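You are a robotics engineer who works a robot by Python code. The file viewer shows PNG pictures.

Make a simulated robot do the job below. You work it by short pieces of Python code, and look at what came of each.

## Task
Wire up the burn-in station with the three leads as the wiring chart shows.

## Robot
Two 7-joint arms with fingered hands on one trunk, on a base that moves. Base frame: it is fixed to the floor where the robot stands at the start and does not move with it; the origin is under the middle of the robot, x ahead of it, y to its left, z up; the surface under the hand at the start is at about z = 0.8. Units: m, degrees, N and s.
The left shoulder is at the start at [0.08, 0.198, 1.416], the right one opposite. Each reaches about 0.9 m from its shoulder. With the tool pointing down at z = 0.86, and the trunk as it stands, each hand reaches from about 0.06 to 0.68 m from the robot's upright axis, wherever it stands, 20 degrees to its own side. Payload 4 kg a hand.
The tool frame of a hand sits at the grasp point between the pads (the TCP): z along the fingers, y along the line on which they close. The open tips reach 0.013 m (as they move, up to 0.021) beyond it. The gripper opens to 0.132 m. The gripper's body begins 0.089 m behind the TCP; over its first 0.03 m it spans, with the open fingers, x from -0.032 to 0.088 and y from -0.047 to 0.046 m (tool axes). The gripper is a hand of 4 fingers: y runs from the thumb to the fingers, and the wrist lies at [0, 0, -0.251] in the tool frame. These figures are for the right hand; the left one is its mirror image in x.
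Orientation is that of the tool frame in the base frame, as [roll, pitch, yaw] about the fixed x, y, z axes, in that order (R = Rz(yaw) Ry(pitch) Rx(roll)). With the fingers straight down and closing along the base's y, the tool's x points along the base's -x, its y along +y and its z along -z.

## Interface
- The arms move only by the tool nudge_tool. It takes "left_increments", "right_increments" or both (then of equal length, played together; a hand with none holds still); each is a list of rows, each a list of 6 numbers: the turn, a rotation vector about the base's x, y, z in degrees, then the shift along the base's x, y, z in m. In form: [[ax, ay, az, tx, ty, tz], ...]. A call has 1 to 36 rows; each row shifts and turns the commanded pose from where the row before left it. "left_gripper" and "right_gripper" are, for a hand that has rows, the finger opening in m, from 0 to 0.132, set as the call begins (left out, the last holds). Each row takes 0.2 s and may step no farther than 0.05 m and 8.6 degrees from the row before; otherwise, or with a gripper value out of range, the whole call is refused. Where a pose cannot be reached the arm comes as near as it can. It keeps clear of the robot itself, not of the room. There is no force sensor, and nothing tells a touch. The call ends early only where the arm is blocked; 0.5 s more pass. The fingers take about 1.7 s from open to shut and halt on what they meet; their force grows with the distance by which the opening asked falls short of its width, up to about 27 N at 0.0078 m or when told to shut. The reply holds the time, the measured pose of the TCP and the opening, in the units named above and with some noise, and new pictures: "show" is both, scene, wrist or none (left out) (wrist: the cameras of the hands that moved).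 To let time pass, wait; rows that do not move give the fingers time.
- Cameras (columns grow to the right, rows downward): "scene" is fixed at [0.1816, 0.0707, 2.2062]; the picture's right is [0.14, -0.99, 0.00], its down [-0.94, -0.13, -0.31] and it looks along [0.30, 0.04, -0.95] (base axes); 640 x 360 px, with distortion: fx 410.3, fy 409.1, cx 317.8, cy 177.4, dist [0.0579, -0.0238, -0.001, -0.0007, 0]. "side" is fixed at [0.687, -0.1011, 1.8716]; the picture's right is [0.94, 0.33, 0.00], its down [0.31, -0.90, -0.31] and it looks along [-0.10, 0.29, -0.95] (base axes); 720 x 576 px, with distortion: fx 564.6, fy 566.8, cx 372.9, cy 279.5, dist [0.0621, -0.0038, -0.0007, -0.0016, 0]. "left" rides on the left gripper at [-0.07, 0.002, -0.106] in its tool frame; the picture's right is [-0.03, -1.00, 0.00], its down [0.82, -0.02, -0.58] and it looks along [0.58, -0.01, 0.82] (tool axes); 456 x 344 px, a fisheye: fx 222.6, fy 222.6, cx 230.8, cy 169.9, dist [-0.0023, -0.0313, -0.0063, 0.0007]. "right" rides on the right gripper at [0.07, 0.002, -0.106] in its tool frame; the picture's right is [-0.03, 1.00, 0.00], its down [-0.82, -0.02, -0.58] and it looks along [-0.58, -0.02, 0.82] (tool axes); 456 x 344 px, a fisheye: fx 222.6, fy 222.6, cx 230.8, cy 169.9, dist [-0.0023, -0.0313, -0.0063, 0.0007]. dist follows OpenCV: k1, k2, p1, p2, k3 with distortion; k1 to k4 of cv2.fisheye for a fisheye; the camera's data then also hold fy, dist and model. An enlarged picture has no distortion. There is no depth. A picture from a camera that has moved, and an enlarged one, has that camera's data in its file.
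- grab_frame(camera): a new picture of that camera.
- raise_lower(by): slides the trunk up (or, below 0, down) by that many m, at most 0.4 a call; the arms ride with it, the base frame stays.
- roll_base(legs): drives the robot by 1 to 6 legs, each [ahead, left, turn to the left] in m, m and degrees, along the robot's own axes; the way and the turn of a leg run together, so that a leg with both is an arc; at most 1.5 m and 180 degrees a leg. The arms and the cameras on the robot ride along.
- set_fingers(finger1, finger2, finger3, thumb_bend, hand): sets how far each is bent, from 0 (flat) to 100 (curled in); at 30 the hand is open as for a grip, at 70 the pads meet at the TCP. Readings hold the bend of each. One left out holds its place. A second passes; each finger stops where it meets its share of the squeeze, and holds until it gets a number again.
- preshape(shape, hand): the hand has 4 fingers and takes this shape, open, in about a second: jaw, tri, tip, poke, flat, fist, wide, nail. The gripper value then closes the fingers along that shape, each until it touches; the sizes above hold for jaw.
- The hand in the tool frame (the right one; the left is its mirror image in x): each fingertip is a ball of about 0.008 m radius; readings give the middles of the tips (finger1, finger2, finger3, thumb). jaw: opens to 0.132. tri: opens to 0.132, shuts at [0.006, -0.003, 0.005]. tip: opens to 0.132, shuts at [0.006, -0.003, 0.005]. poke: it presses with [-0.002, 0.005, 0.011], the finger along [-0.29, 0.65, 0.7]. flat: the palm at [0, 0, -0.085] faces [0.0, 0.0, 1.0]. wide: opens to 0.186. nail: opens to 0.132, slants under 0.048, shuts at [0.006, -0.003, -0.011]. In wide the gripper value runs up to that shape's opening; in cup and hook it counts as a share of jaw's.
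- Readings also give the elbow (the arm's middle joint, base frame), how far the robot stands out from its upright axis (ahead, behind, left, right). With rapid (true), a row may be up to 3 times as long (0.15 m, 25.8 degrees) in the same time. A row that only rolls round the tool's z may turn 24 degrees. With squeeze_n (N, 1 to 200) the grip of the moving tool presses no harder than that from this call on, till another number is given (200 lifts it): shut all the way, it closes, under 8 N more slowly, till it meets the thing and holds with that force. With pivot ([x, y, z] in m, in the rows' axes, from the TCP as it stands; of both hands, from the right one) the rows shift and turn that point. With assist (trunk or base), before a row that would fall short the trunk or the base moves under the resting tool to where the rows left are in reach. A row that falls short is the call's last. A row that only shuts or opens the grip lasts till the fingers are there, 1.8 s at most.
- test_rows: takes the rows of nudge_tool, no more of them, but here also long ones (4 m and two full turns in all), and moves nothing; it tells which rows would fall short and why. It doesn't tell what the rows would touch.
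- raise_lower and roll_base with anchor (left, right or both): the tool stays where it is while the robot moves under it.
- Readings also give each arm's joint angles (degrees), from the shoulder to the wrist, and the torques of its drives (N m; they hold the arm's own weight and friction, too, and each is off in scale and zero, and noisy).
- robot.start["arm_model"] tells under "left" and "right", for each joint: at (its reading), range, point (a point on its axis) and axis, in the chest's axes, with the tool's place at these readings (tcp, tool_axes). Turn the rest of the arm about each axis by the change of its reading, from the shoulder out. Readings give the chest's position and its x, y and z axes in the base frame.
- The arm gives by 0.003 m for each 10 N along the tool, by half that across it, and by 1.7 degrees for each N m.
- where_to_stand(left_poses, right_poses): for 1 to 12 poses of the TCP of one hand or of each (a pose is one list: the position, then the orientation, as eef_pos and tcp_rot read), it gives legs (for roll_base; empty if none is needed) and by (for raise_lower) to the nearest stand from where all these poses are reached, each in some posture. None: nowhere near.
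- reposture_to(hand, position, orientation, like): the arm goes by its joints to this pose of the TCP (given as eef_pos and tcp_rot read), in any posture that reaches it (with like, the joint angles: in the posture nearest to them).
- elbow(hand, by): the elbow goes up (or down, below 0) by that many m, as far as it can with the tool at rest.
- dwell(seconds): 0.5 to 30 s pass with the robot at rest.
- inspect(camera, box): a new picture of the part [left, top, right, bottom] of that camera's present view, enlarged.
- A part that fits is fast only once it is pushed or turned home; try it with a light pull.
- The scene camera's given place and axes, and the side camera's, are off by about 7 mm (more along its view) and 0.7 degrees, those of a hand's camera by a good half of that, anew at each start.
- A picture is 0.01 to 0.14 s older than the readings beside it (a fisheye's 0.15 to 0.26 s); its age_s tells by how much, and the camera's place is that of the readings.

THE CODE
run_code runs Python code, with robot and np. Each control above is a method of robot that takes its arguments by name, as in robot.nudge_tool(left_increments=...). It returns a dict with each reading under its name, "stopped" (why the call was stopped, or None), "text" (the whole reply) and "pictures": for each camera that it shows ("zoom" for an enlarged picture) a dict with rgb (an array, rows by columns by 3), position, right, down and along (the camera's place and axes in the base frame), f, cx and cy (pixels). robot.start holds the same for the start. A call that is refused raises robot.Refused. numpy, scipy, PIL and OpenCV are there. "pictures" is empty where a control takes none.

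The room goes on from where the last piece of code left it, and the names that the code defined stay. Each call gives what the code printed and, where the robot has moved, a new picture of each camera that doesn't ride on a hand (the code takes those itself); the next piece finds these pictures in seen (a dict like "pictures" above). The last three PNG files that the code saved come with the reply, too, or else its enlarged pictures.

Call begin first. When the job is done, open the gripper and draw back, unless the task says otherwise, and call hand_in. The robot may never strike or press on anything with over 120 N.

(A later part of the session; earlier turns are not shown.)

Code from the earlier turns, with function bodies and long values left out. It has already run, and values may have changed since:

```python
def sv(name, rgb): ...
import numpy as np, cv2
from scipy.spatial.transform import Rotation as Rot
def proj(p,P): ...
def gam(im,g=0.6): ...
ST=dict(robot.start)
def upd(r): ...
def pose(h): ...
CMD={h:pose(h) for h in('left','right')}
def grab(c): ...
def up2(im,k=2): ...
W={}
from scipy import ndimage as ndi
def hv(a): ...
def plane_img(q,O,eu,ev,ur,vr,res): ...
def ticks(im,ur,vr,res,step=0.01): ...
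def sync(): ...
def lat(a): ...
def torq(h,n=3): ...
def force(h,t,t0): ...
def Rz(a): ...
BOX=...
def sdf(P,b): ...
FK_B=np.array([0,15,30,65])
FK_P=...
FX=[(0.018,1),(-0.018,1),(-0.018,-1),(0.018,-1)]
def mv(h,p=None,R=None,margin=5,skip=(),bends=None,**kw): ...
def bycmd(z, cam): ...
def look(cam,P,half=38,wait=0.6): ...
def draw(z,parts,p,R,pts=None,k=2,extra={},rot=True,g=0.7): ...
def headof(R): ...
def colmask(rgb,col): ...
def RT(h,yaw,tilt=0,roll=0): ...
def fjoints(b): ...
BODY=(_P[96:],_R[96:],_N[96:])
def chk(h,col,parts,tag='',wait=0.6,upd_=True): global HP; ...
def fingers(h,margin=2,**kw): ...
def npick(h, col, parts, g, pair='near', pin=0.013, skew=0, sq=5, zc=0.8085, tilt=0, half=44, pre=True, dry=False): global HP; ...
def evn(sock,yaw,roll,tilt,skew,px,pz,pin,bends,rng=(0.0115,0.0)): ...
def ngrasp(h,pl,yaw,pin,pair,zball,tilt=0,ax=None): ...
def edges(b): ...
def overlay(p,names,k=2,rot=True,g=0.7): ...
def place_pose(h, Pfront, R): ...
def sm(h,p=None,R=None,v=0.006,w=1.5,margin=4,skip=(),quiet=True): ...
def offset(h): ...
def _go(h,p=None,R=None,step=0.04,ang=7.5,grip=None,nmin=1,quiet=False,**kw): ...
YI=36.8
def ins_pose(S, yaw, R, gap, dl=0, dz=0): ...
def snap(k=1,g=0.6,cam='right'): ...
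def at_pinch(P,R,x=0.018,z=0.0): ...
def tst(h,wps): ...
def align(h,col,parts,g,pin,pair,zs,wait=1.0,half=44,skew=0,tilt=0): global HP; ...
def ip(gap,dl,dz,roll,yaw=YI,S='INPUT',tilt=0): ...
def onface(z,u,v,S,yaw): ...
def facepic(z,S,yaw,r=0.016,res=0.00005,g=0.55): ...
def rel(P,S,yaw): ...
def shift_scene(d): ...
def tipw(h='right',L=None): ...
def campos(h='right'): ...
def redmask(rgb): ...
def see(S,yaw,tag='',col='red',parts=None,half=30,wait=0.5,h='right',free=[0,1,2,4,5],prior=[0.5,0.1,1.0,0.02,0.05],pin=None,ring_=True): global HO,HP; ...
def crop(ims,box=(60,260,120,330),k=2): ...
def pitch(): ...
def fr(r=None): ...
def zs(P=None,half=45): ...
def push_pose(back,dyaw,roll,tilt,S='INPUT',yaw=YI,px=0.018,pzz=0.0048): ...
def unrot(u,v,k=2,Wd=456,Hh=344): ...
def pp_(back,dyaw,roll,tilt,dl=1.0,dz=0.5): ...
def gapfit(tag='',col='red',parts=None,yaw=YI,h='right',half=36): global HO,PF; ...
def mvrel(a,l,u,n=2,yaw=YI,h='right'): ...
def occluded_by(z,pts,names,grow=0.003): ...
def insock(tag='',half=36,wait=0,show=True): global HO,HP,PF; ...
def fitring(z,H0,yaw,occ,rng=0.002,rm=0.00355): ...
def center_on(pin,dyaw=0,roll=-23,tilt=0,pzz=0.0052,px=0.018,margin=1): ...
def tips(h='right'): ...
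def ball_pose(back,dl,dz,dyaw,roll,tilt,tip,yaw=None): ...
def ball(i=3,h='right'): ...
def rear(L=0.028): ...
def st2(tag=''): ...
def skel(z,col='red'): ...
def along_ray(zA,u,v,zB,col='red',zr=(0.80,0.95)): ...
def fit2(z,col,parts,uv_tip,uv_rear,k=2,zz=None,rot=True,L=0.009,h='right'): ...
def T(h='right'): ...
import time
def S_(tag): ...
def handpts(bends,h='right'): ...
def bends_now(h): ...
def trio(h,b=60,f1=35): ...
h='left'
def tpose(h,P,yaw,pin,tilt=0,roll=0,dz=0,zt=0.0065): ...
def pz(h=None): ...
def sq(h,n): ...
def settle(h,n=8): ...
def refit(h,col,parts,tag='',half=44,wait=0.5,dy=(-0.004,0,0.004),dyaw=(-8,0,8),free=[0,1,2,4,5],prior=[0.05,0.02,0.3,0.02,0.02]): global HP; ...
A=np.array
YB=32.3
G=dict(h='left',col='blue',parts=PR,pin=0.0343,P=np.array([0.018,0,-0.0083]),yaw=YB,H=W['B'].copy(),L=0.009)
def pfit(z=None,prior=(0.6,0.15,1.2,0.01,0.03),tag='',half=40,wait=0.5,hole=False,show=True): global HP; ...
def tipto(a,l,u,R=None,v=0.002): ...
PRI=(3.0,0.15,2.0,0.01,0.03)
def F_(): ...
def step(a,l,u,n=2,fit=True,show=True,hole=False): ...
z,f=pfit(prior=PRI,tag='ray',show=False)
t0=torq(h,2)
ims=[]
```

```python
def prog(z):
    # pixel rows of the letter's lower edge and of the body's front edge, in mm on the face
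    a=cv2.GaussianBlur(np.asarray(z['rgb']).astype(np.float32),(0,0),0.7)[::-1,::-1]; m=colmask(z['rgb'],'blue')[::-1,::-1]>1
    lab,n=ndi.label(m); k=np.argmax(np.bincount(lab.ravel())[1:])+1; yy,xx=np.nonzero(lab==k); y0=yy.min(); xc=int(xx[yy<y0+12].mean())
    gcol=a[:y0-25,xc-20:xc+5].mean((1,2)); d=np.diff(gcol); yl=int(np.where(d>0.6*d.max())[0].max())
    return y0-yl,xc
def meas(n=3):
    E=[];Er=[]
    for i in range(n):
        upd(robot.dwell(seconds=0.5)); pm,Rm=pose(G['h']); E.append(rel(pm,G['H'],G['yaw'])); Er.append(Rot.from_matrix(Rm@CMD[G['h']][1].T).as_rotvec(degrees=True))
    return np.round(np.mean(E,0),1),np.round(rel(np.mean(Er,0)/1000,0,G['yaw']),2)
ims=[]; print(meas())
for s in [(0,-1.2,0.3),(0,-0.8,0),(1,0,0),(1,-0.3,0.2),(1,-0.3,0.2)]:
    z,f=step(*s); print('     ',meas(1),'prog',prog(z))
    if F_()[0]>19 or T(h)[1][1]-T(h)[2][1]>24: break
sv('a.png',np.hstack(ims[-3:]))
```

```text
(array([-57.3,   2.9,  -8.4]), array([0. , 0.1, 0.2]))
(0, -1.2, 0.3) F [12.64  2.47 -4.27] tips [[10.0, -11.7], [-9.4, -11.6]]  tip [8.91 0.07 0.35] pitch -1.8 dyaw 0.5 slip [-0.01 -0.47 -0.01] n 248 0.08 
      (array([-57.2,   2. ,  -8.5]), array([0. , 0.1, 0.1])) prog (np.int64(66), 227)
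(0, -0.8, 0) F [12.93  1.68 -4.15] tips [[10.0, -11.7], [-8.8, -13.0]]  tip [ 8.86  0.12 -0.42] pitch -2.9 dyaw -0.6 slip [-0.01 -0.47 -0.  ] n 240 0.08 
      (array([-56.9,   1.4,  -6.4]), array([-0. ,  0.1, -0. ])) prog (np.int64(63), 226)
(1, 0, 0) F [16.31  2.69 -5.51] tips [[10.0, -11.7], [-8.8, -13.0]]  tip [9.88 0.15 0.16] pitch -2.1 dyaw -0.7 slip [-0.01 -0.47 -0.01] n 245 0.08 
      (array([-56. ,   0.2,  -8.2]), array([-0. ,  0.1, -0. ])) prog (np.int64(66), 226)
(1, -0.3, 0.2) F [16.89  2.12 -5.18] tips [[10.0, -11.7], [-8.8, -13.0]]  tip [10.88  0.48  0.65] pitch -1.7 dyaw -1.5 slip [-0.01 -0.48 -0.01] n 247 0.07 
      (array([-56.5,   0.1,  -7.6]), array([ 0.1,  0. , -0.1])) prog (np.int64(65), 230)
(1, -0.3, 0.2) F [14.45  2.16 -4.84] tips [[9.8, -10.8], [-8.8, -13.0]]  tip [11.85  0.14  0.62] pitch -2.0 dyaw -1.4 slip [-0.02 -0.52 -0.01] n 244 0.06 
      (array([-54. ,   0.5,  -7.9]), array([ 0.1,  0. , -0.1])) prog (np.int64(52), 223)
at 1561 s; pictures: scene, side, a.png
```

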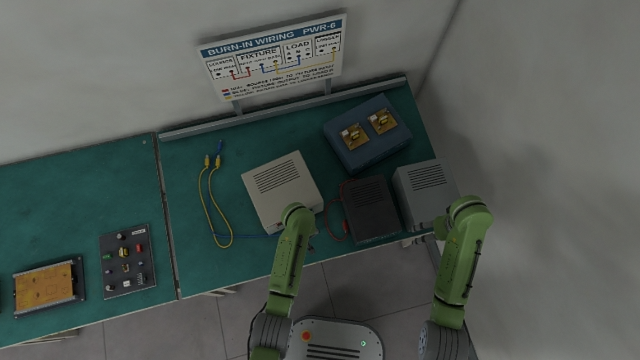

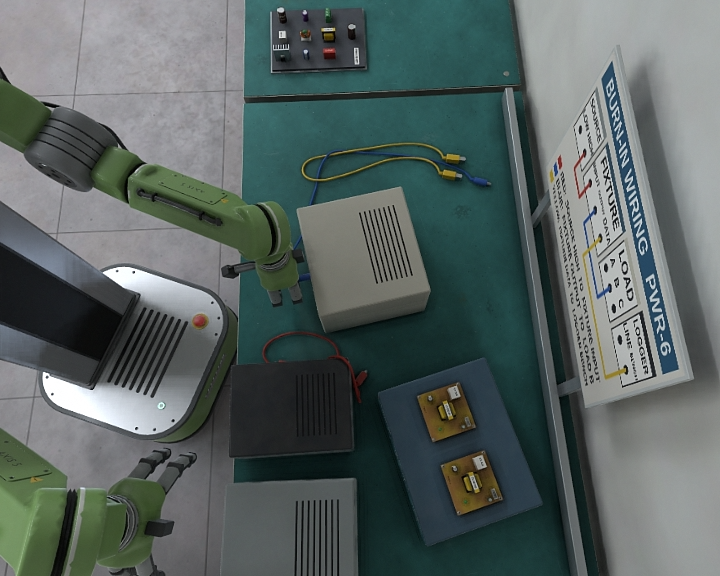

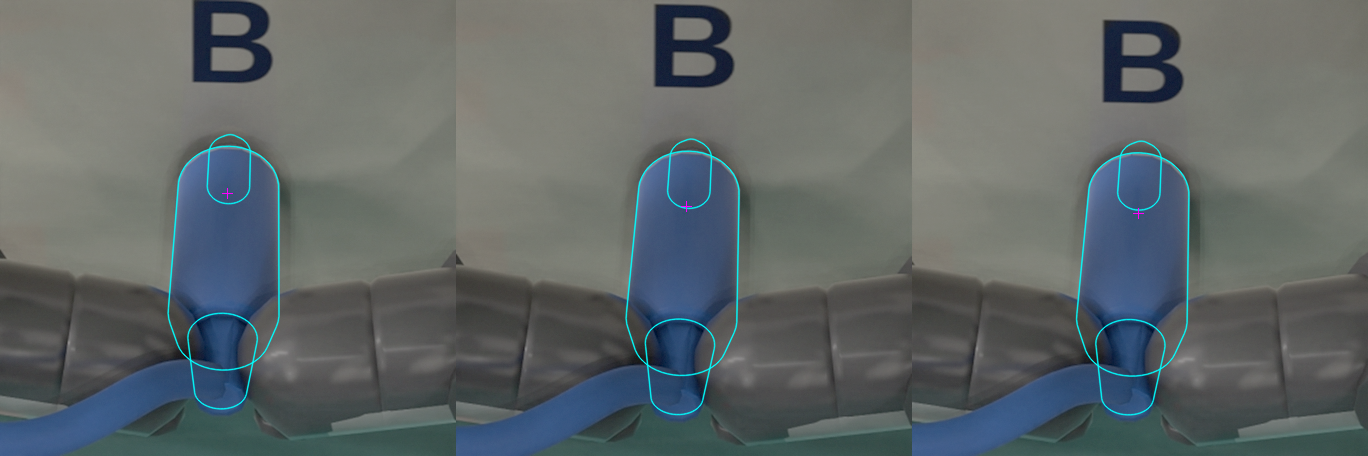

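```python
ims=[]
for s in [(1,0.3,0),(1,0,0),(1,0,0),(1,0,0),(1,0,0)]:
    z,f=step(*s); print('     ',meas(1),'prog',prog(z))
    if F_()[0]>21 or T(h)[1][1]-T(h)[2][1]>24: break
sv('a.png',np.hstack(ims[-3:]))
```

```text
(1, 0.3, 0) F [16.96  2.51 -5.56] tips [[9.8, -10.8], [-8.8, -13.0]]  tip [12.83  0.29 -0.01] pitch -2.8 dyaw -1.1 slip [-0.02 -0.58 -0.01] n 240 0.05 
      (array([-53.6,  -0.1,  -7.1]), array([ 0.1, -0.1, -0.1])) prog (np.int64(46), 222)
(1, 0, 0) F [16.7   1.74 -5.21] tips [[9.8, -10.8], [-8.8, -13.0]]  tip [13.83  0.94  0.37] pitch -2.3 dyaw -1.9 slip [-0.02 -0.6  -0.01] n 244 0.06 
      (array([-52.3,  -0.4,  -8.7]), array([ 0.1, -0.1, -0.1])) prog (np.int64(46), 225)
(1, 0, 0) F [18.62  2.17 -5.32] tips [[9.8, -10.8], [-8.8, -13.0]]  tip [13.15  0.96  1.7 ] pitch -0.7 dyaw -1.6 slip [-1.73 -0.92 -0.02] n 242 0.07 
      (array([-51.6,  -0.5,  -8.5]), array([ 0.1, -0.1, -0.2])) prog (np.int64(41), 227)
(1, 0, 0) F [22.08  2.17 -6.42] tips [[9.8, -10.8], [-8.8, -13.0]]  tip [14.12  0.89  1.77] pitch -0.6 dyaw -1.3 slip [-1.76 -1.08 -0.01] n 242 0.07 
      (array([-51.8,  -0.4,  -8. ]), array([ 0.2, -0.1, -0.2])) prog (np.int64(41), 221)
at 1568 s; pictures: scene, side, a.png
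```

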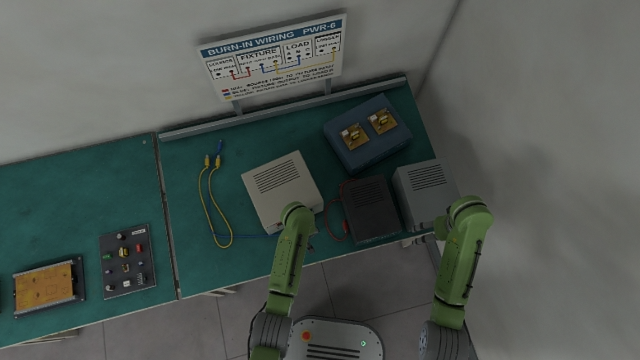

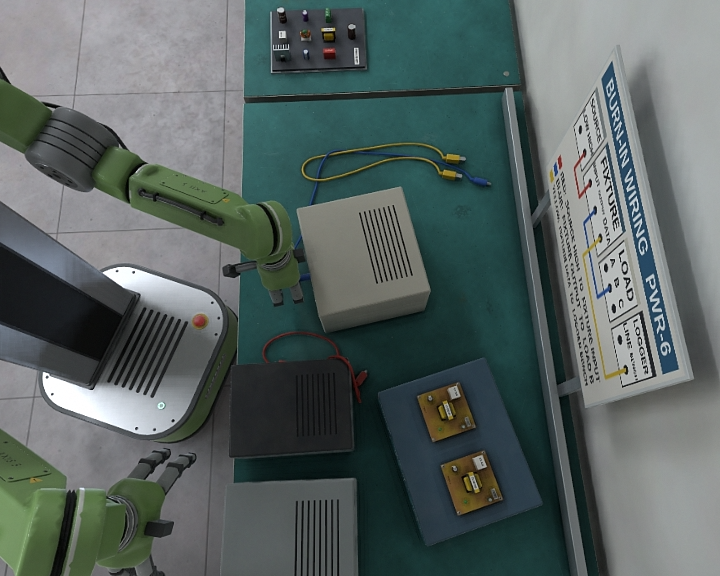

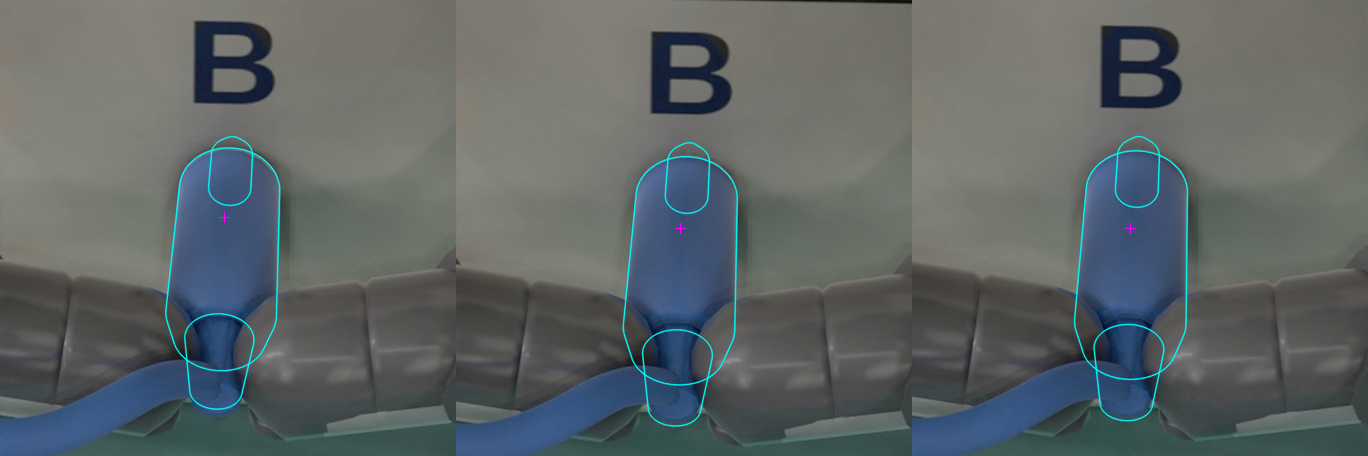

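```python
ims=[]
z,f=step(1,0.3,0); print('     ',meas(1),'prog',prog(z))
for s in [(-3,0.5,0),(-3,0.6,0),(-2,0.4,-0.3),(-1.5,0,0),(-1,0,0),(-1,0,0)]:
    z,f=step(*s,show=False); print('     ',meas(1),'prog',prog(z))
    if F_()[0]<-1.5: break
upd(robot.nudge_tool(left_increments=[[0]*6],left_gripper=0.022)); settle(h)
z=look(h,G['H']-hv(YB)*0.015,40); ims.append(draw(z,None,None,None,k=1)); print(prog(z))
sv('a.png',np.hstack(ims)); sv('b.png',snap(2,cam='left'))
```

```text
(1, 0.3, 0) F [25.52  3.1  -7.11] tips [[9.8, -10.8], [-8.8, -13.0]]  tip [15.14  0.55  2.38] pitch 0.2 dyaw -0.3 slip [-1.76 -1.18 -0.01] n 247 0.08 
      (array([-50.8,  -0.1,  -8.1]), array([ 0.2, -0.1, -0.1])) prog (np.int64(43), 218)
(-3, 0.5, 0) F [12.39  2.82 -2.38] tips [[9.8, -10.8], [-8.4, -11.5]]  tip [12.43  0.65  1.32] pitch -1.1 dyaw -0.1 slip [-1.49 -0.94 -0.01] n 239 0.08 
      (array([-51.9,  -0.2,  -7.5]), array([-0.1, -0.1,  0. ])) prog (np.int64(42), 221)
(-3, 0.6, 0) F [ 2.52  1.46 -0.13] tips [[9.4, -12.0], [-8.4, -11.5]]  tip [9.76 0.98 0.84] pitch -1.8 dyaw 0.1 slip [-1.14 -0.77 -0.01] n 239 0.07 
      (array([-51.4,   1.5,  -6.1]), array([-0.1,  0. ,  0.1])) prog (np.int64(41), 219)
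(-2, 0.4, -0.3) F [-3.23  0.55  1.66] tips [[9.4, -12.0], [-8.4, -11.5]]  tip [ 8.83  0.94 -0.84] pitch -3.5 dyaw 0.5 slip [-0.01 -0.62 -0.01] n 238 0.07 
      (array([-53.4,   2.2,  -6.9]), array([-0.1, -0.2,  0.2])) prog (np.int64(40), 222)
(np.int64(41), 232)
at 1577 s; pictures: scene, side, a.png, b.png
```

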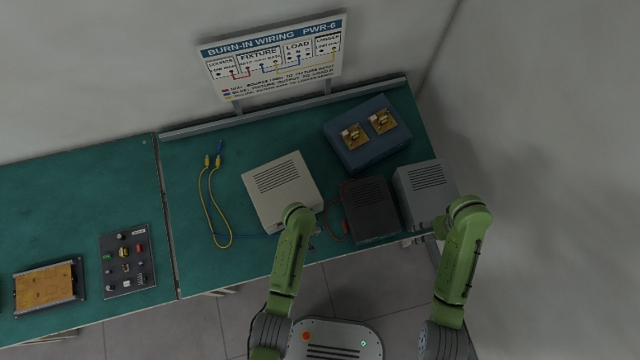

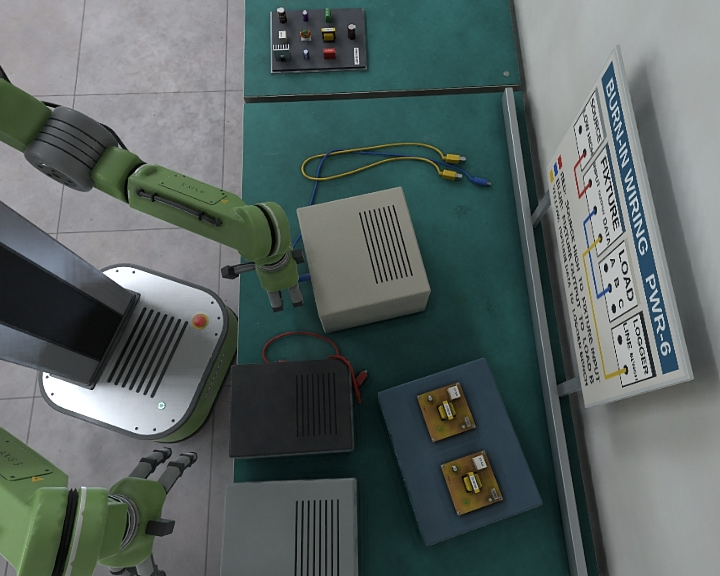

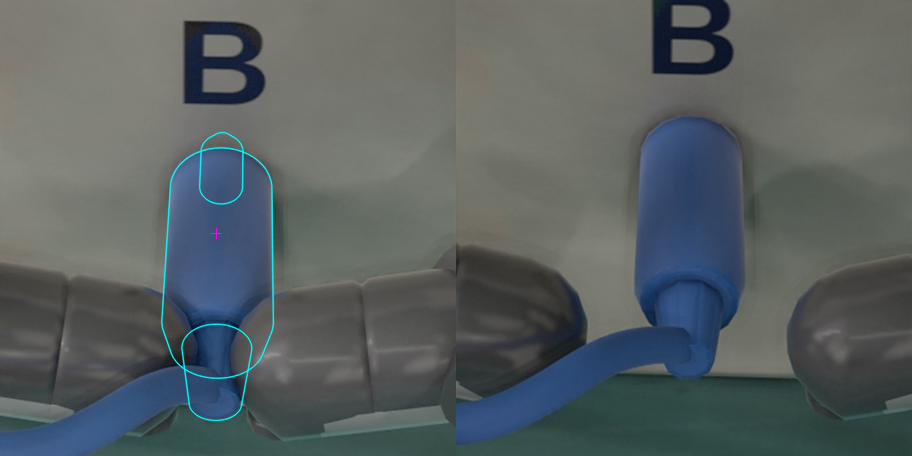

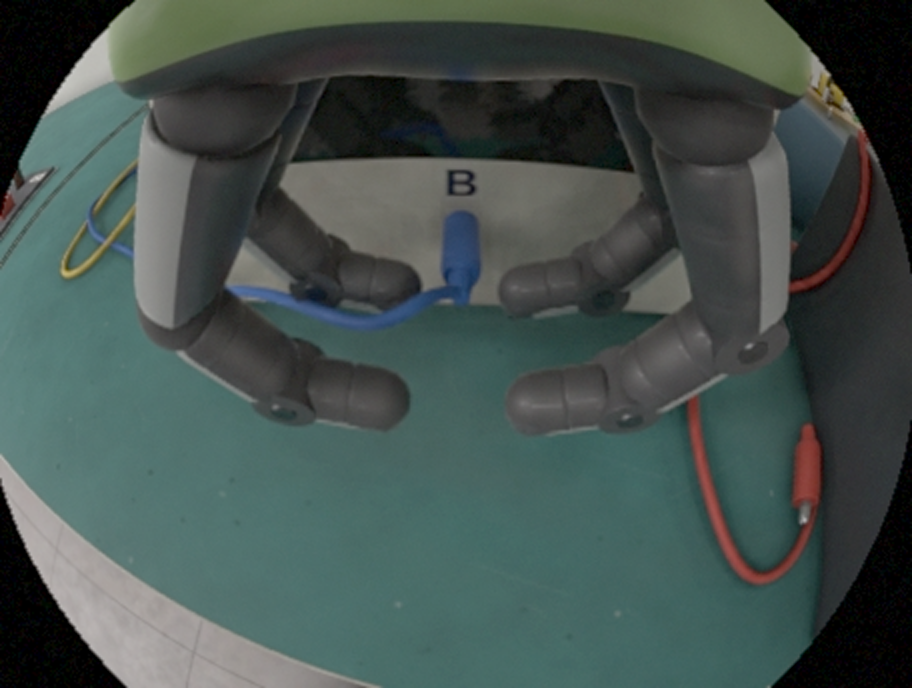

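```python
ims=[]; W['B']=G['H'].copy()
sm(h,CMD[h][0]+[0,0,0.015],v=0.003); z=look(h,G['H']-hv(YB)*0.025,55); ims.append(draw(z,None,None,None,k=1))
sm(h,CMD[h][0]+[0,0,0.03],v=0.004); z=look(h,G['H']-hv(YB)*0.025,55); ims.append(draw(z,None,None,None,k=1))
sv('a.png',np.hstack(ims)); sv('b.png',snap(2,cam='left'))
```

```text
at 1584 s; pictures: scene, side, a.png, b.png
```

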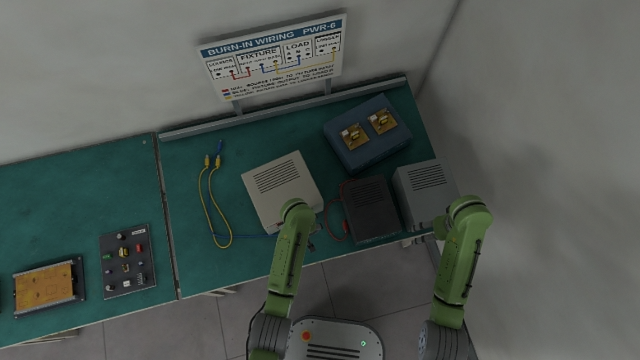

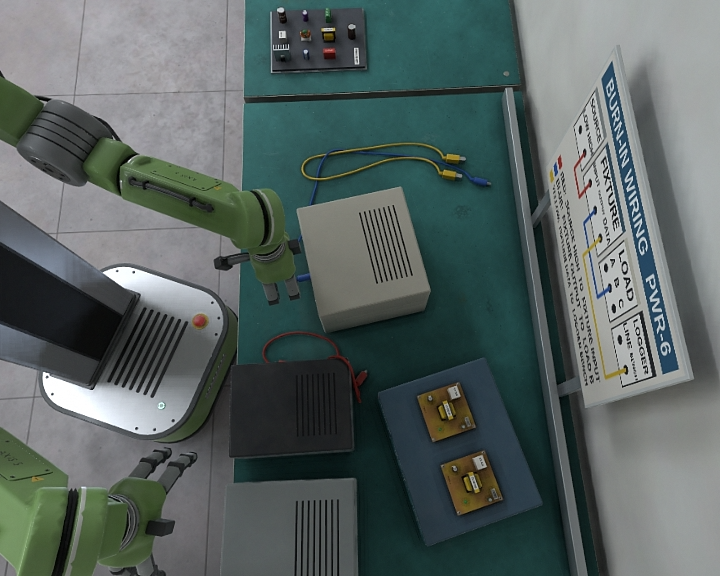

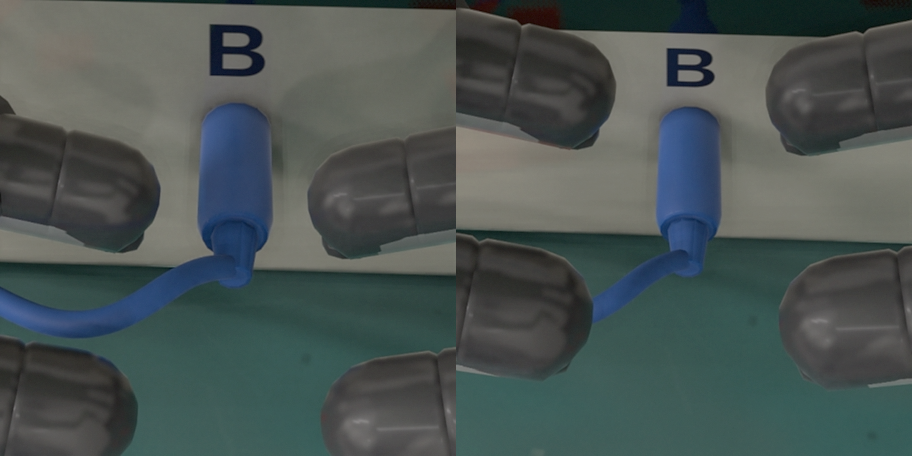

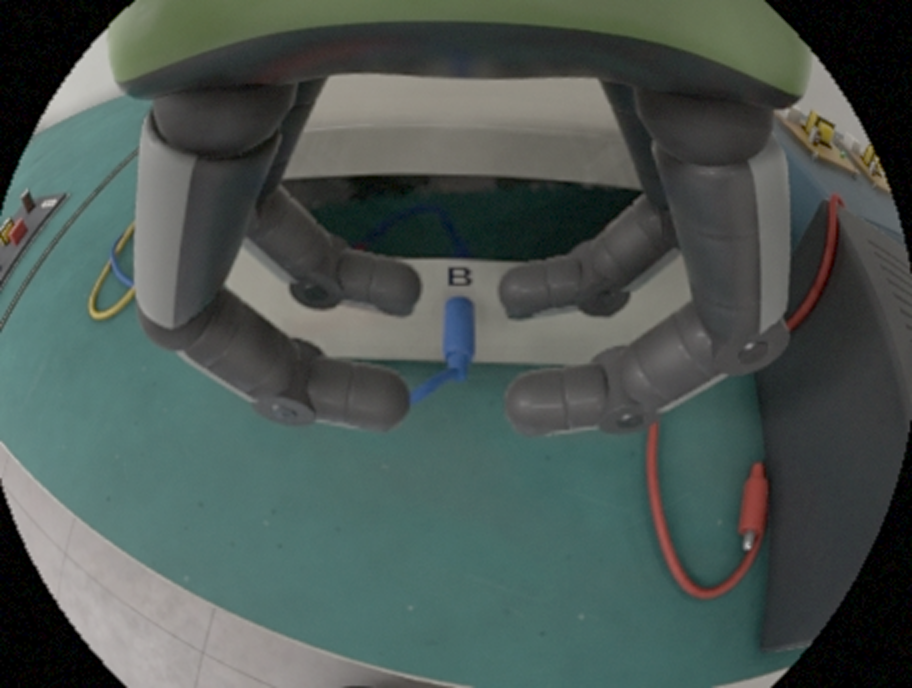

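```python
sm(h,[0.36,0.22,0.90],RT(h,25),v=0.012)
h='right'; sync(); sq(h,200); ims=[]; CURL={}
for b in (76,84,92,100):
    upd(robot.set_fingers(hand=h,finger1=b,finger2=b,finger3=30,thumb_bend=30)); print(b,settle(h,12),ST['right_bend'])
    c=bycmd(grab('right'),'right'); CURL[b]=c; im=up2(gam(c['rgb'],0.5),2).copy()
    p,R=CMD[h]
    # grid in the near finger plane
    for y in range(-10,71,10):
        for zz in range(-90,11,10):
            u,v=(proj(c,p+R@(np.array([18,y,zz])*0.001))[0]+.5)*2-.5
            cv2.circle(im,(int(u),int(v)),2 if (y%50 or zz%50) else 4,(255,255,0),-1)
    ims.append(np.rot90(im,2)[60:520,60:560])
sv('a.png',np.vstack([np.hstack(ims[:2]),np.hstack(ims[2:])]))
```

```text
76 [[18.6, -2.2, -2.1], [-18.1, -3.3, -3.0], [-18.9, -72.8, 4.7], [18.0, -77.7, 3.2]] [76.0, 76.0, 30.0, 31.0]
84 [[18.1, -13.0, -14.5], [-18.1, -12.9, -15.4], [-18.9, -72.8, 4.7], [17.7, -74.5, 5.2]] [84.0, 84.0, 30.0, 27.0]
92 [[17.5, -20.0, -29.4], [-17.5, -20.1, -28.2], [-18.9, -72.8, 4.7], [17.7, -74.5, 5.2]] [92.0, 92.0, 30.0, 25.0]
100 [[17.9, -22.6, -43.9], [-17.8, -22.2, -42.8], [-18.9, -72.8, 4.7], [17.7, -74.5, 5.2]] [100.0, 100.0, 30.0, 25.0]
at 1605 s; pictures: scene, side, a.png
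```

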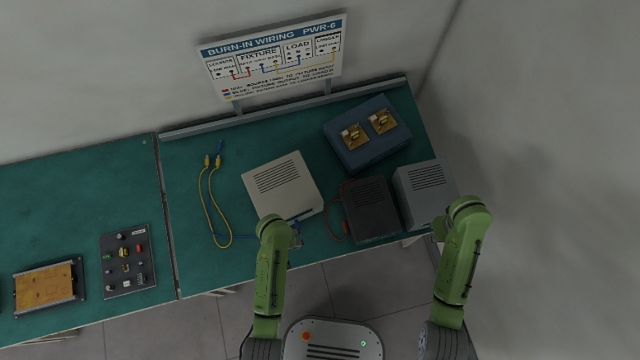

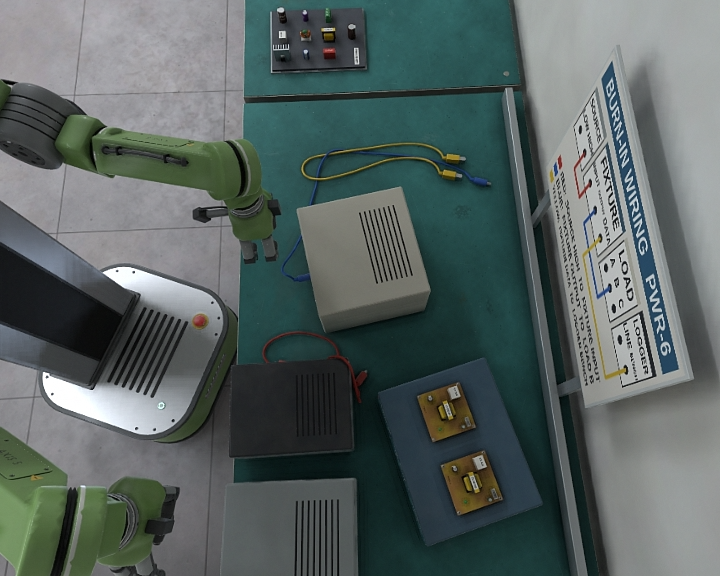

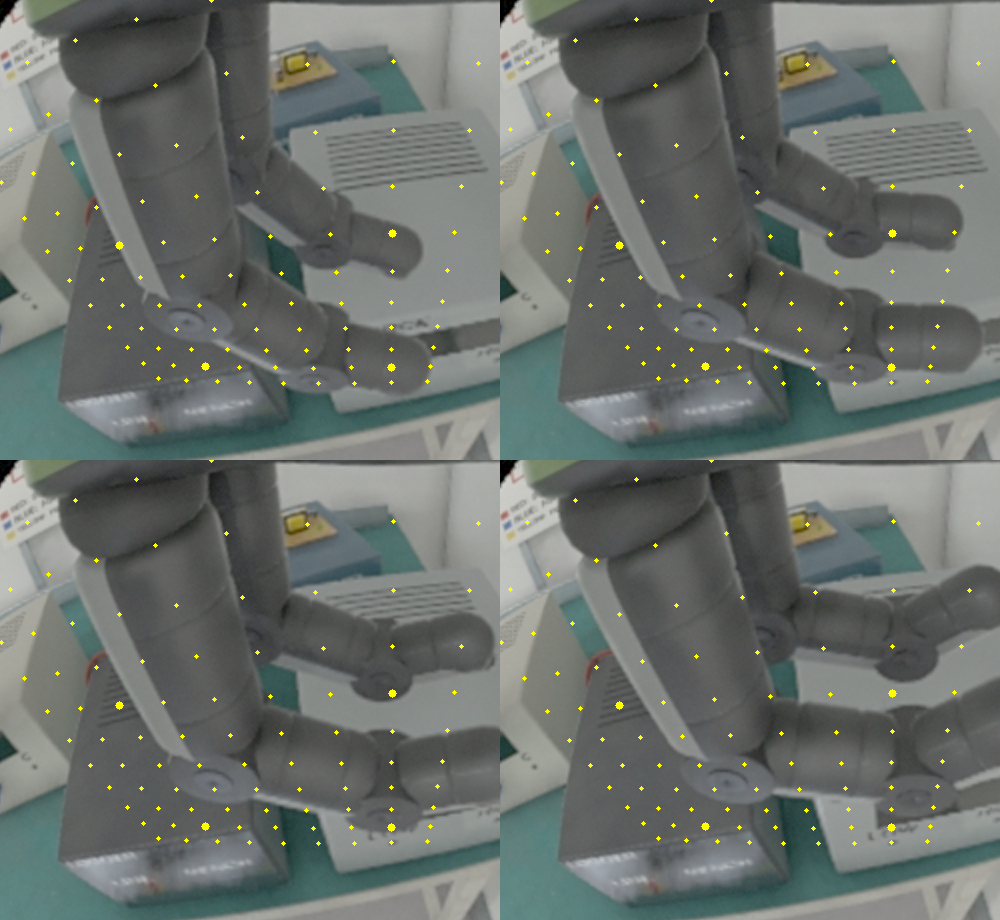

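```python
upd(robot.preshape(shape='jaw',hand='right'))
FK_B2=np.r_[FK_B,70,76,84,92,100]
FK_P2=np.concatenate([FK_P,np.array([[[39.5,-40.5],[24,-10.5],[8,5]],[[36,-41],[16,-14],[-2.2,-2.1]],[[33,-41],[9,-18],[-13,-14.5]],[[30,-41],[1,-24],[-20,-29]],[[28,-41],[-4,-31],[-22.6,-43.9]]])*0.001])
def fjoints(b):
    if isinstance(b,tuple):
        y=b[1]; t=np.array([y,-0.011]); d=t+[0.0208,-0.008]; B=np.array([0.031,-0.088]); v=d-B; L=np.linalg.norm(v); a=(0.0466**2-0.0337**2+L*L)/(2*L); hh=np.sqrt(0.0466**2-a*a); u=v/L
        return [B,B+u*a+np.array([u[1],-u[0]])*hh,d,t]
    return [np.array([0.031,-0.088])]+[np.array([np.interp(b,FK_B2,FK_P2[:,j,k]) for k in range(2)]) for j in range(3)]
def bends_now(h):
    out=[]
    for t,(x,s) in zip(np.array(ST[h+'_fingertips']),FX):
        y=t[1]*s
        out.append('p' if abs(t[0])<0.008 else (('n',y) if (-0.016<t[2]<-0.004 and 0.002<y<0.045) else float(np.interp(-y,-FK_P2[:,2,0],FK_B2))))
    return out
print(np.round(np.array(fjoints(('n',0.010)))*1000,1)); print({n:(np.round(BODY[0][np.array(BODY[2])==n].min(0)*1000),np.round(BODY[0][np.array(BODY[2])==n].max(0)*1000),np.unique(BODY[1][np.array(BODY[2])==n])) for n in set(BODY[2])},len(BODY[0]))
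def fpts(fi,b,h):
    x,s=FX[fi]; J=np.array([[x*(1 if h=='right' else -1),s*q[0],q[1]] for q in fjoints(b)]); t=np.linspace(0,1,6)[:,None]
    return np.vstack([J[j]*(1-t)+J[j+1]*t for j in range(3)]),np.repeat([0.0102,0.0095,0.0082],6)
SB=[0,15,30,45,55,65,76,84,92,100]
def dist(Pw,keys=('fix','pcb','log','src','table','load')): return np.min([sdf(Pw,BOX[k]) for k in keys],0)
def search(S,yaw,h,pair,flip,shape,rolls,tilts,dyaws,As=((-0.047,0.003),(-0.034,0))):
    hold=(1,2) if pair=='far' else (0,3); sp=(0,3) if pair=='far' else (1,2); m=1 if h=='right' else -1
    hb=('n',0.010) if shape=='nail' else 68.5; Pp=np.array([FX[hold[0]][0]*m,0,-0.011 if shape=='nail' else 0.005])
    parts=[(np.vstack([fpts(i,hb,h)[0] for i in hold]),np.r_[fpts(0,hb,h)[1],fpts(0,hb,h)[1]]),(BODY[0]*[m,1,1],BODY[1])]+[fpts(i,b,h) for i in sp for b in SB]
    P=np.vstack([q[0] for q in parts])-Pp; Rr=np.concatenate([q[1] for q in parts]); idx=np.r_[0,np.cumsum([len(q[1]) for q in parts])[:-1]]
    out=[]
    for dy in dyaws:
      for ro in rolls:
        for ti in tilts:
            R=Rot.from_rotvec(hv(yaw)*ro,degrees=True).as_matrix()@Rz(yaw+dy)@Rot.from_euler('y',-ti,degrees=True).as_matrix()@RT(h,180 if flip else 0)
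            Q=P@R.T; d=np.min([dist(Q+S+hv(yaw)*a+[0,0,u]) for a,u in As],0)-Rr; d=np.minimum.reduceat(d,idx)*1000
            a,b=d[2:12],d[12:]; M=np.minimum(a[:,None],b[None]); M[6:,5:]=-99; M[5:,6:]=-99; i,j=np.unravel_index(M.argmax(),M.shape)
            out.append((round(min(d[0],d[1],M[i,j]),1),dy,ro,ti,SB[i],SB[j],round(d[0],1),round(d[1],1),round(M[i,j],1)))
    return sorted(out,reverse=True)
t_=time.time()
for shape in('nail','jaw'):
  for hh in('right','left'):
    for pair,flip in(('far',0),('near',0),('near',1),('far',1)):
        o=search(W['INPUT'],YI,hh,pair,flip,shape,range(-40,61,10),range(-50,21,10),(-10,0))
        print(shape,hh,pair,flip,[tuple(map(float,x)) for x in o[:2]],[tuple(map(float,x)) for x in o if abs(x[3])<=20][:1])
print(time.time()-t_)
```

```text
[[ 31.  -88. ]
 [ 51.1 -45.9]
 [ 30.8 -19. ]
 [ 10.  -11. ]]
{'blk': (array([ -54.,   -7., -133.]), array([ -37.,    7., -107.]), array([0.002])), 'palm': (array([ -30.,  -42., -135.]), array([ 30.,  42., -92.]), array([0.005])), 'cam': (array([  38.,  -12., -132.]), array([ 87.,  14., -99.]), array([0.003])), 'wrist': (array([   0.,    0., -270.]), array([   0.,    0., -160.]), array([0.032, 0.05 ]))} 578
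nail right far 0 [(-5.5, -10.0, 30.0, -20.0, 0.0, 45.0, 4.0, -2.7, -5.5), (-7.0, -10.0, 40.0, -20.0, 0.0, 45.0, 3.2, -7.0, -5.1)] [(-5.5, -10.0, 30.0, -20.0, 0.0, 45.0, 4.0, -2.7, -5.5)]
nail right near 0 [(-0.3, -10.0, 0.0, 0.0, 0.0, 0.0, -0.3, 15.3, 2.8), (-0.6, -10.0, 10.0, 0.0, 0.0, 0.0, 1.4, 13.6, -0.6)] [(-0.3, -10.0, 0.0, 0.0, 0.0, 0.0, -0.3, 15.3, 2.8)]
nail right near 1 [(-8.0, 0.0, 40.0, -10.0, 45.0, 0.0, 1.2, -8.0, -6.0), (-12.2, -10.0, 40.0, -10.0, 45.0, 0.0, 5.6, -12.2, -9.5)] [(-8.0, 0.0, 40.0, -10.0, 45.0, 0.0, 1.2, -8.0, -6.0)]
nail right far 1 [(-0.3, -10.0, 0.0, 0.0, 0.0, 0.0, -0.3, 1.6, 2.8), (-1.8, -10.0, -10.0, 0.0, 0.0, 0.0, -1.8, 0.9, 5.3)] [(-0.3, -10.0, 0.0, 0.0, 0.0, 0.0, -0.3, 1.6, 2.8)]
nail left far 0 [(-5.5, -10.0, 30.0, -20.0, 45.0, 0.0, 4.0, -2.7, -5.5), (-7.0, -10.0, 40.0, -20.0, 45.0, 0.0, 3.2, -7.0, -5.1)] [(-5.5, -10.0, 30.0, -20.0, 45.0, 0.0, 4.0, -2.7, -5.5)]
nail left near 0 [(-0.3, -10.0, 0.0, 0.0, 0.0, 0.0, -0.3, 15.3, 2.8), (-0.6, -10.0, 10.0, 0.0, 0.0, 0.0, 1.4, 13.6, -0.6)] [(-0.3, -10.0, 0.0, 0.0, 0.0, 0.0, -0.3, 15.3, 2.8)]
nail left near 1 [(-8.0, 0.0, 40.0, -10.0, 0.0, 45.0, 1.2, -8.0, -6.0), (-12.2, -10.0, 40.0, -10.0, 0.0, 45.0, 5.6, -12.2, -9.5)] [(-8.0, 0.0, 40.0, -10.0, 0.0, 45.0, 1.2, -8.0, -6.0)]
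nail left far 1 [(-0.3, -10.0, 0.0, 0.0, 0.0, 0.0, -0.3, 1.6, 2.8), (-1.8, -10.0, -10.0, 0.0, 0.0, 0.0, -1.8, 0.6, 5.3)] [(-0.3, -10.0, 0.0, 0.0, 0.0, 0.0, -0.3, 1.6, 2.8)]
jaw right far 0 [(-1.2, 0.0, 30.0, -20.0, 0.0, 0.0, -1.2, 6.9, 1.8), (-5.2, 0.0, 30.0, -10.0, 0.0, 0.0, 3.4, -5.2, -3.2)] [(-1.2, 0.0, 30.0, -20.0, 0.0, 0.0, -1.2, 6.9, 1.8)]
jaw right near 0 [(4.2, -10.0, -20.0, -10.0, 0.0, 0.0, 4.2, 13.0, 7.2), (2.7, -10.0, 10.0, 0.0, 0.0, 0.0, 2.7, 17.0, 2.8)] [(4.2, -10.0, -20.0, -10.0, 0.0, 0.0, 4.2, 13.0, 7.2)]
jaw right near 1 [(-6.5, 0.0, 30.0, -10.0, 0.0, 0.0, 3.4, -6.5, -3.2), (-7.9, 0.0, 40.0, -10.0, 45.0, 0.0, 3.8, -7.9, -7.4)] [(-6.5, 0.0, 30.0, -10.0, 0.0, 0.0, 3.4, -6.5, -3.2)]
jaw right far 1 [(2.7, -10.0, 10.0, 0.0, 0.0, 0.0, 2.7, 10.5, 2.8), (0.6, -10.0, 0.0, 0.0, 0.0, 0.0, 0.6, 17.6, 5.3)] [(2.7, -10.0, 10.0, 0.0, 0.0, 0.0, 2.7, 10.5, 2.8)]
jaw left far 0 [(-1.2, 0.0, 30.0, -20.0, 0.0, 0.0, -1.2, 6.9, 1.8), (-5.2, 0.0, 30.0, -10.0, 0.0, 0.0, 3.4, -5.2, -3.2)] [(-1.2, 0.0, 30.0, -20.0, 0.0, 0.0, -1.2, 6.9, 1.8)]
jaw left near 0 [(4.2, -10.0, -20.0, -10.0, 0.0, 0.0, 4.2, 13.0, 7.2), (2.7, -10.0, 10.0, 0.0, 0.0, 0.0, 2.7, 17.0, 2.8)] [(4.2, -10.0, -20.0, -10.0, 0.0, 0.0, 4.2, 13.0, 7.2)]
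jaw left near 1 [(-6.5, 0.0, 30.0, -10.0, 0.0, 0.0, 3.4, -6.5, -3.2), (-7.9, 0.0, 40.0, -10.0, 0.0, 45.0, 3.8, -7.9, -7.4)] [(-6.5, 0.0, 30.0, -10.0, 0.0, 0.0, 3.4, -6.5, -3.2)]
jaw left far 1 [(2.7, -10.0, 10.0, 0.0, 0.0, 0.0, 2.7, 10.8, 2.8), (0.6, -10.0, 0.0, 0.0, 0.0, 0.0, 0.6, 17.6, 5.3)] [(2.7, -10.0, 10.0, 0.0, 0.0, 0.0, 2.7, 10.8, 2.8)]
9.327754259109497
at 1606 s; pictures: scene, side
```

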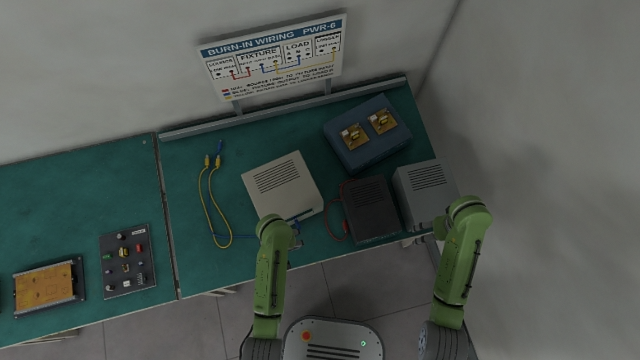

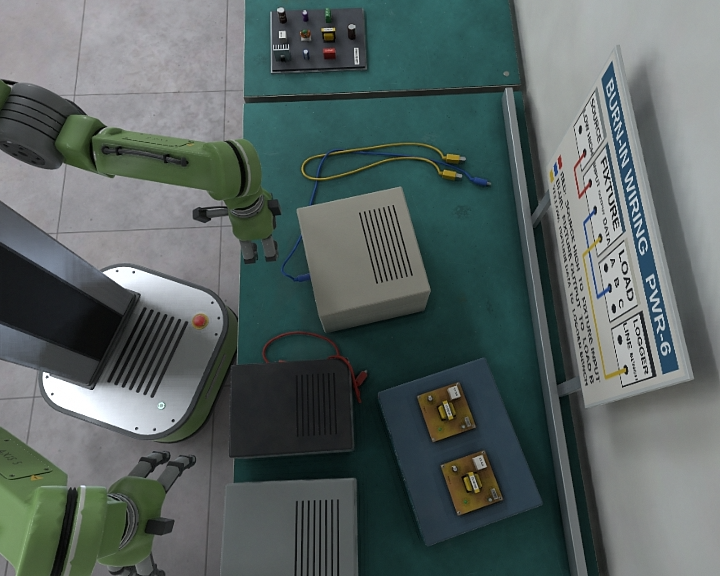

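```python
fl=lambda x: tuple(round(float(v),1) for v in x)
for a in (-0.047,-0.043,-0.039,-0.034):
    for dy in (0,-5,-10,-14):
        o=search(W['INPUT'],YI,'right','near',0,'nail',range(-35,31,5),range(-15,16,3),(dy,),As=((a,0.002 if a<-0.045 else 0),))
        print(a,dy,[fl(x) for x in o[:2]])
for S in ('OUTPUT','DATA'):
    for pair in('far','near'):
        o=search(W[S],YI,'right',pair,0,'nail',range(-30,31,5),range(-20,11,5),(0,),As=((-0.05,0.003),(-0.034,0)))
        print(S,pair,[fl(x) for x in o[:2]],[fl(x) for x in o if abs(x[3])<=5 and abs(x[2])<=15][:2])
print(time.time()-t_)
```

```text
-0.047 0 [(-2.3, 0.0, 30.0, -3.0, 0.0, 100.0, -1.2, -0.1, -2.3), (-2.4, 0.0, 25.0, -3.0, 0.0, 65.0, -2.4, 7.3, -2.2)]
-0.047 -5 [(1.4, -5.0, 30.0, 0.0, 0.0, 55.0, 1.4, 3.6, 4.0), (1.2, -5.0, 25.0, -3.0, 0.0, 45.0, 1.4, 8.1, 1.2)]
-0.047 -10 [(4.1, -10.0, 30.0, 0.0, 0.0, 55.0, 4.1, 4.8, 7.2), (4.0, -10.0, 25.0, -3.0, 0.0, 55.0, 4.0, 6.7, 4.4)]
-0.047 -14 [(5.8, -14.0, 15.0, -6.0, 0.0, 0.0, 5.8, 14.0, 7.3), (5.5, -14.0, 20.0, -3.0, 0.0, 55.0, 5.5, 8.2, 8.0)]
-0.043 0 [(-2.0, 0.0, 25.0, 3.0, 0.0, 100.0, -2.0, 4.9, -1.6), (-2.4, 0.0, 30.0, 3.0, 0.0, 100.0, -0.8, -2.4, -1.6)]
-0.043 -5 [(2.3, -5.0, 25.0, 3.0, 0.0, 45.0, 2.3, 8.3, 2.3), (1.9, -5.0, 15.0, 0.0, 0.0, 0.0, 1.9, 13.6, 2.1)]
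-0.043 -10 [(6.3, -10.0, 15.0, 0.0, 0.0, 0.0, 6.3, 12.6, 7.0), (6.2, -10.0, 5.0, -3.0, 0.0, 0.0, 6.2, 15.8, 6.8)]
-0.043 -14 [(8.8, -14.0, 15.0, 0.0, 0.0, 0.0, 8.8, 11.4, 9.0), (8.0, -14.0, 15.0, 3.0, 0.0, 0.0, 8.0, 8.8, 10.6)]
-0.039 0 [(-3.0, 0.0, 25.0, 9.0, 0.0, 100.0, -1.7, 2.9, -3.0), (-3.0, 0.0, 20.0, 9.0, 0.0, 100.0, -2.9, 4.1, -3.0)]
-0.039 -5 [(3.2, -5.0, 20.0, 6.0, 0.0, 0.0, 3.2, 6.3, 4.1), (2.1, -5.0, 15.0, 6.0, 0.0, 0.0, 2.1, 9.6, 4.1)]
-0.039 -10 [(7.3, -10.0, 10.0, 3.0, 0.0, 0.0, 7.3, 12.5, 7.5), (7.3, -10.0, 0.0, 0.0, 0.0, 0.0, 7.4, 14.7, 7.3)]
-0.039 -14 [(10.6, -14.0, 15.0, 3.0, 0.0, 0.0, 11.9, 10.9, 10.6), (9.6, -14.0, 10.0, 3.0, 0.0, 0.0, 10.8, 11.3, 9.6)]
-0.034 0 [(-5.2, 0.0, 25.0, 15.0, 0.0, 100.0, -1.0, -2.9, -5.2), (-5.2, 0.0, 20.0, 15.0, 0.0, 100.0, -2.5, -2.0, -5.2)]
-0.034 -5 [(-0.2, -5.0, 25.0, 12.0, 0.0, 0.0, 5.2, 0.3, -0.2), (-0.2, -5.0, 20.0, 12.0, 0.0, 0.0, 3.6, -0.2, -0.2)]
-0.034 -10 [(8.0, -10.0, 15.0, 9.0, 0.0, 0.0, 8.6, 8.0, 8.1), (7.0, -10.0, 0.0, 6.0, 0.0, 0.0, 7.0, 12.2, 7.3)]
-0.034 -14 [(10.5, -14.0, 10.0, 6.0, 0.0, 0.0, 12.7, 10.8, 10.5), (10.3, -14.0, 5.0, 6.0, 0.0, 0.0, 11.0, 11.8, 10.3)]
OUTPUT far [(3.0, 0.0, 15.0, -20.0, 55.0, 0.0, 3.6, 10.3, 3.0), (2.5, 0.0, 20.0, -20.0, 55.0, 0.0, 2.5, 6.8, 4.2)] [(-3.3, 0.0, 0.0, -5.0, 65.0, 0.0, 10.8, -3.3, -3.1), (-5.3, 0.0, 5.0, -5.0, 65.0, 0.0, 11.6, -5.3, -1.4)]
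OUTPUT near [(-10.0, 0.0, 5.0, 5.0, 0.0, 100.0, 5.7, -8.2, -10.0), (-10.0, 0.0, 0.0, 5.0, 100.0, 0.0, 4.9, -6.8, -10.0)] [(-10.0, 0.0, 5.0, 5.0, 0.0, 100.0, 5.7, -8.2, -10.0), (-10.0, 0.0, 0.0, 5.0, 100.0, 0.0, 4.9, -6.8, -10.0)]
DATA far [(9.4, 0.0, 20.0, -15.0, 100.0, 0.0, 10.8, 12.0, 9.4), (8.3, 0.0, 25.0, -15.0, 100.0, 45.0, 11.7, 8.3, 10.6)] [(1.0, 0.0, 10.0, -5.0, 100.0, 0.0, 20.0, 3.4, 1.0), (0.5, 0.0, 15.0, -5.0, 100.0, 0.0, 20.3, 0.5, 2.0)]
DATA near [(-8.1, 0.0, 25.0, 0.0, 0.0, 0.0, 24.6, -8.1, -5.6), (-8.5, 0.0, 25.0, -5.0, 0.0, 0.0, 22.2, 0.2, -8.5)] [(-9.5, 0.0, 10.0, 5.0, 100.0, 0.0, 23.7, -7.9, -9.5), (-9.5, 0.0, 5.0, 5.0, 100.0, 0.0, 22.7, -7.6, -9.5)]
37.72031545639038
at 1606 s; pictures: none, as the robot has not moved
```

```python
h='left'
print(tst(h,[(A([0.40,0.14,0.92]),RT(h,-20)),(A([0.43,0.10,0.93]),RT(h,-60)),(A([0.44,0.07,0.82]),RT(h,-68)),(A([0.36,0.16,0.82]),RT(h,-68))]))
mv(h,[0.39,0.15,0.93],RT(h,-10),quiet=True); mv(h,[0.425,0.11,0.945],RT(h,-40))
upd(robot.dwell(seconds=0.6)); c=bycmd(grab(h),h); sv('a.png',np.rot90(up2(gam(c['rgb'],0.6),2),2))
im=plane_img(c,A([0.45,0.06,0.803]),A([0,-1.,0]),A([-1.,0,0]),(-0.12,0.08),(-0.10,0.12),0.0003); sv('b.png',ticks(gam(im,0.6),(-0.12,0.08),(-0.10,0.12),0.0003,0.02))
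```

```text
every row is in reach
left at [0.424  0.1088 0.947 ] err mm [-1.  -1.2  2. ] q [-12.0, -13.4, 75.9, 45.8, 52.6, -138.7, -65.3] t 1609.1
at 1610 s; pictures: scene, side, a.png, b.png
```

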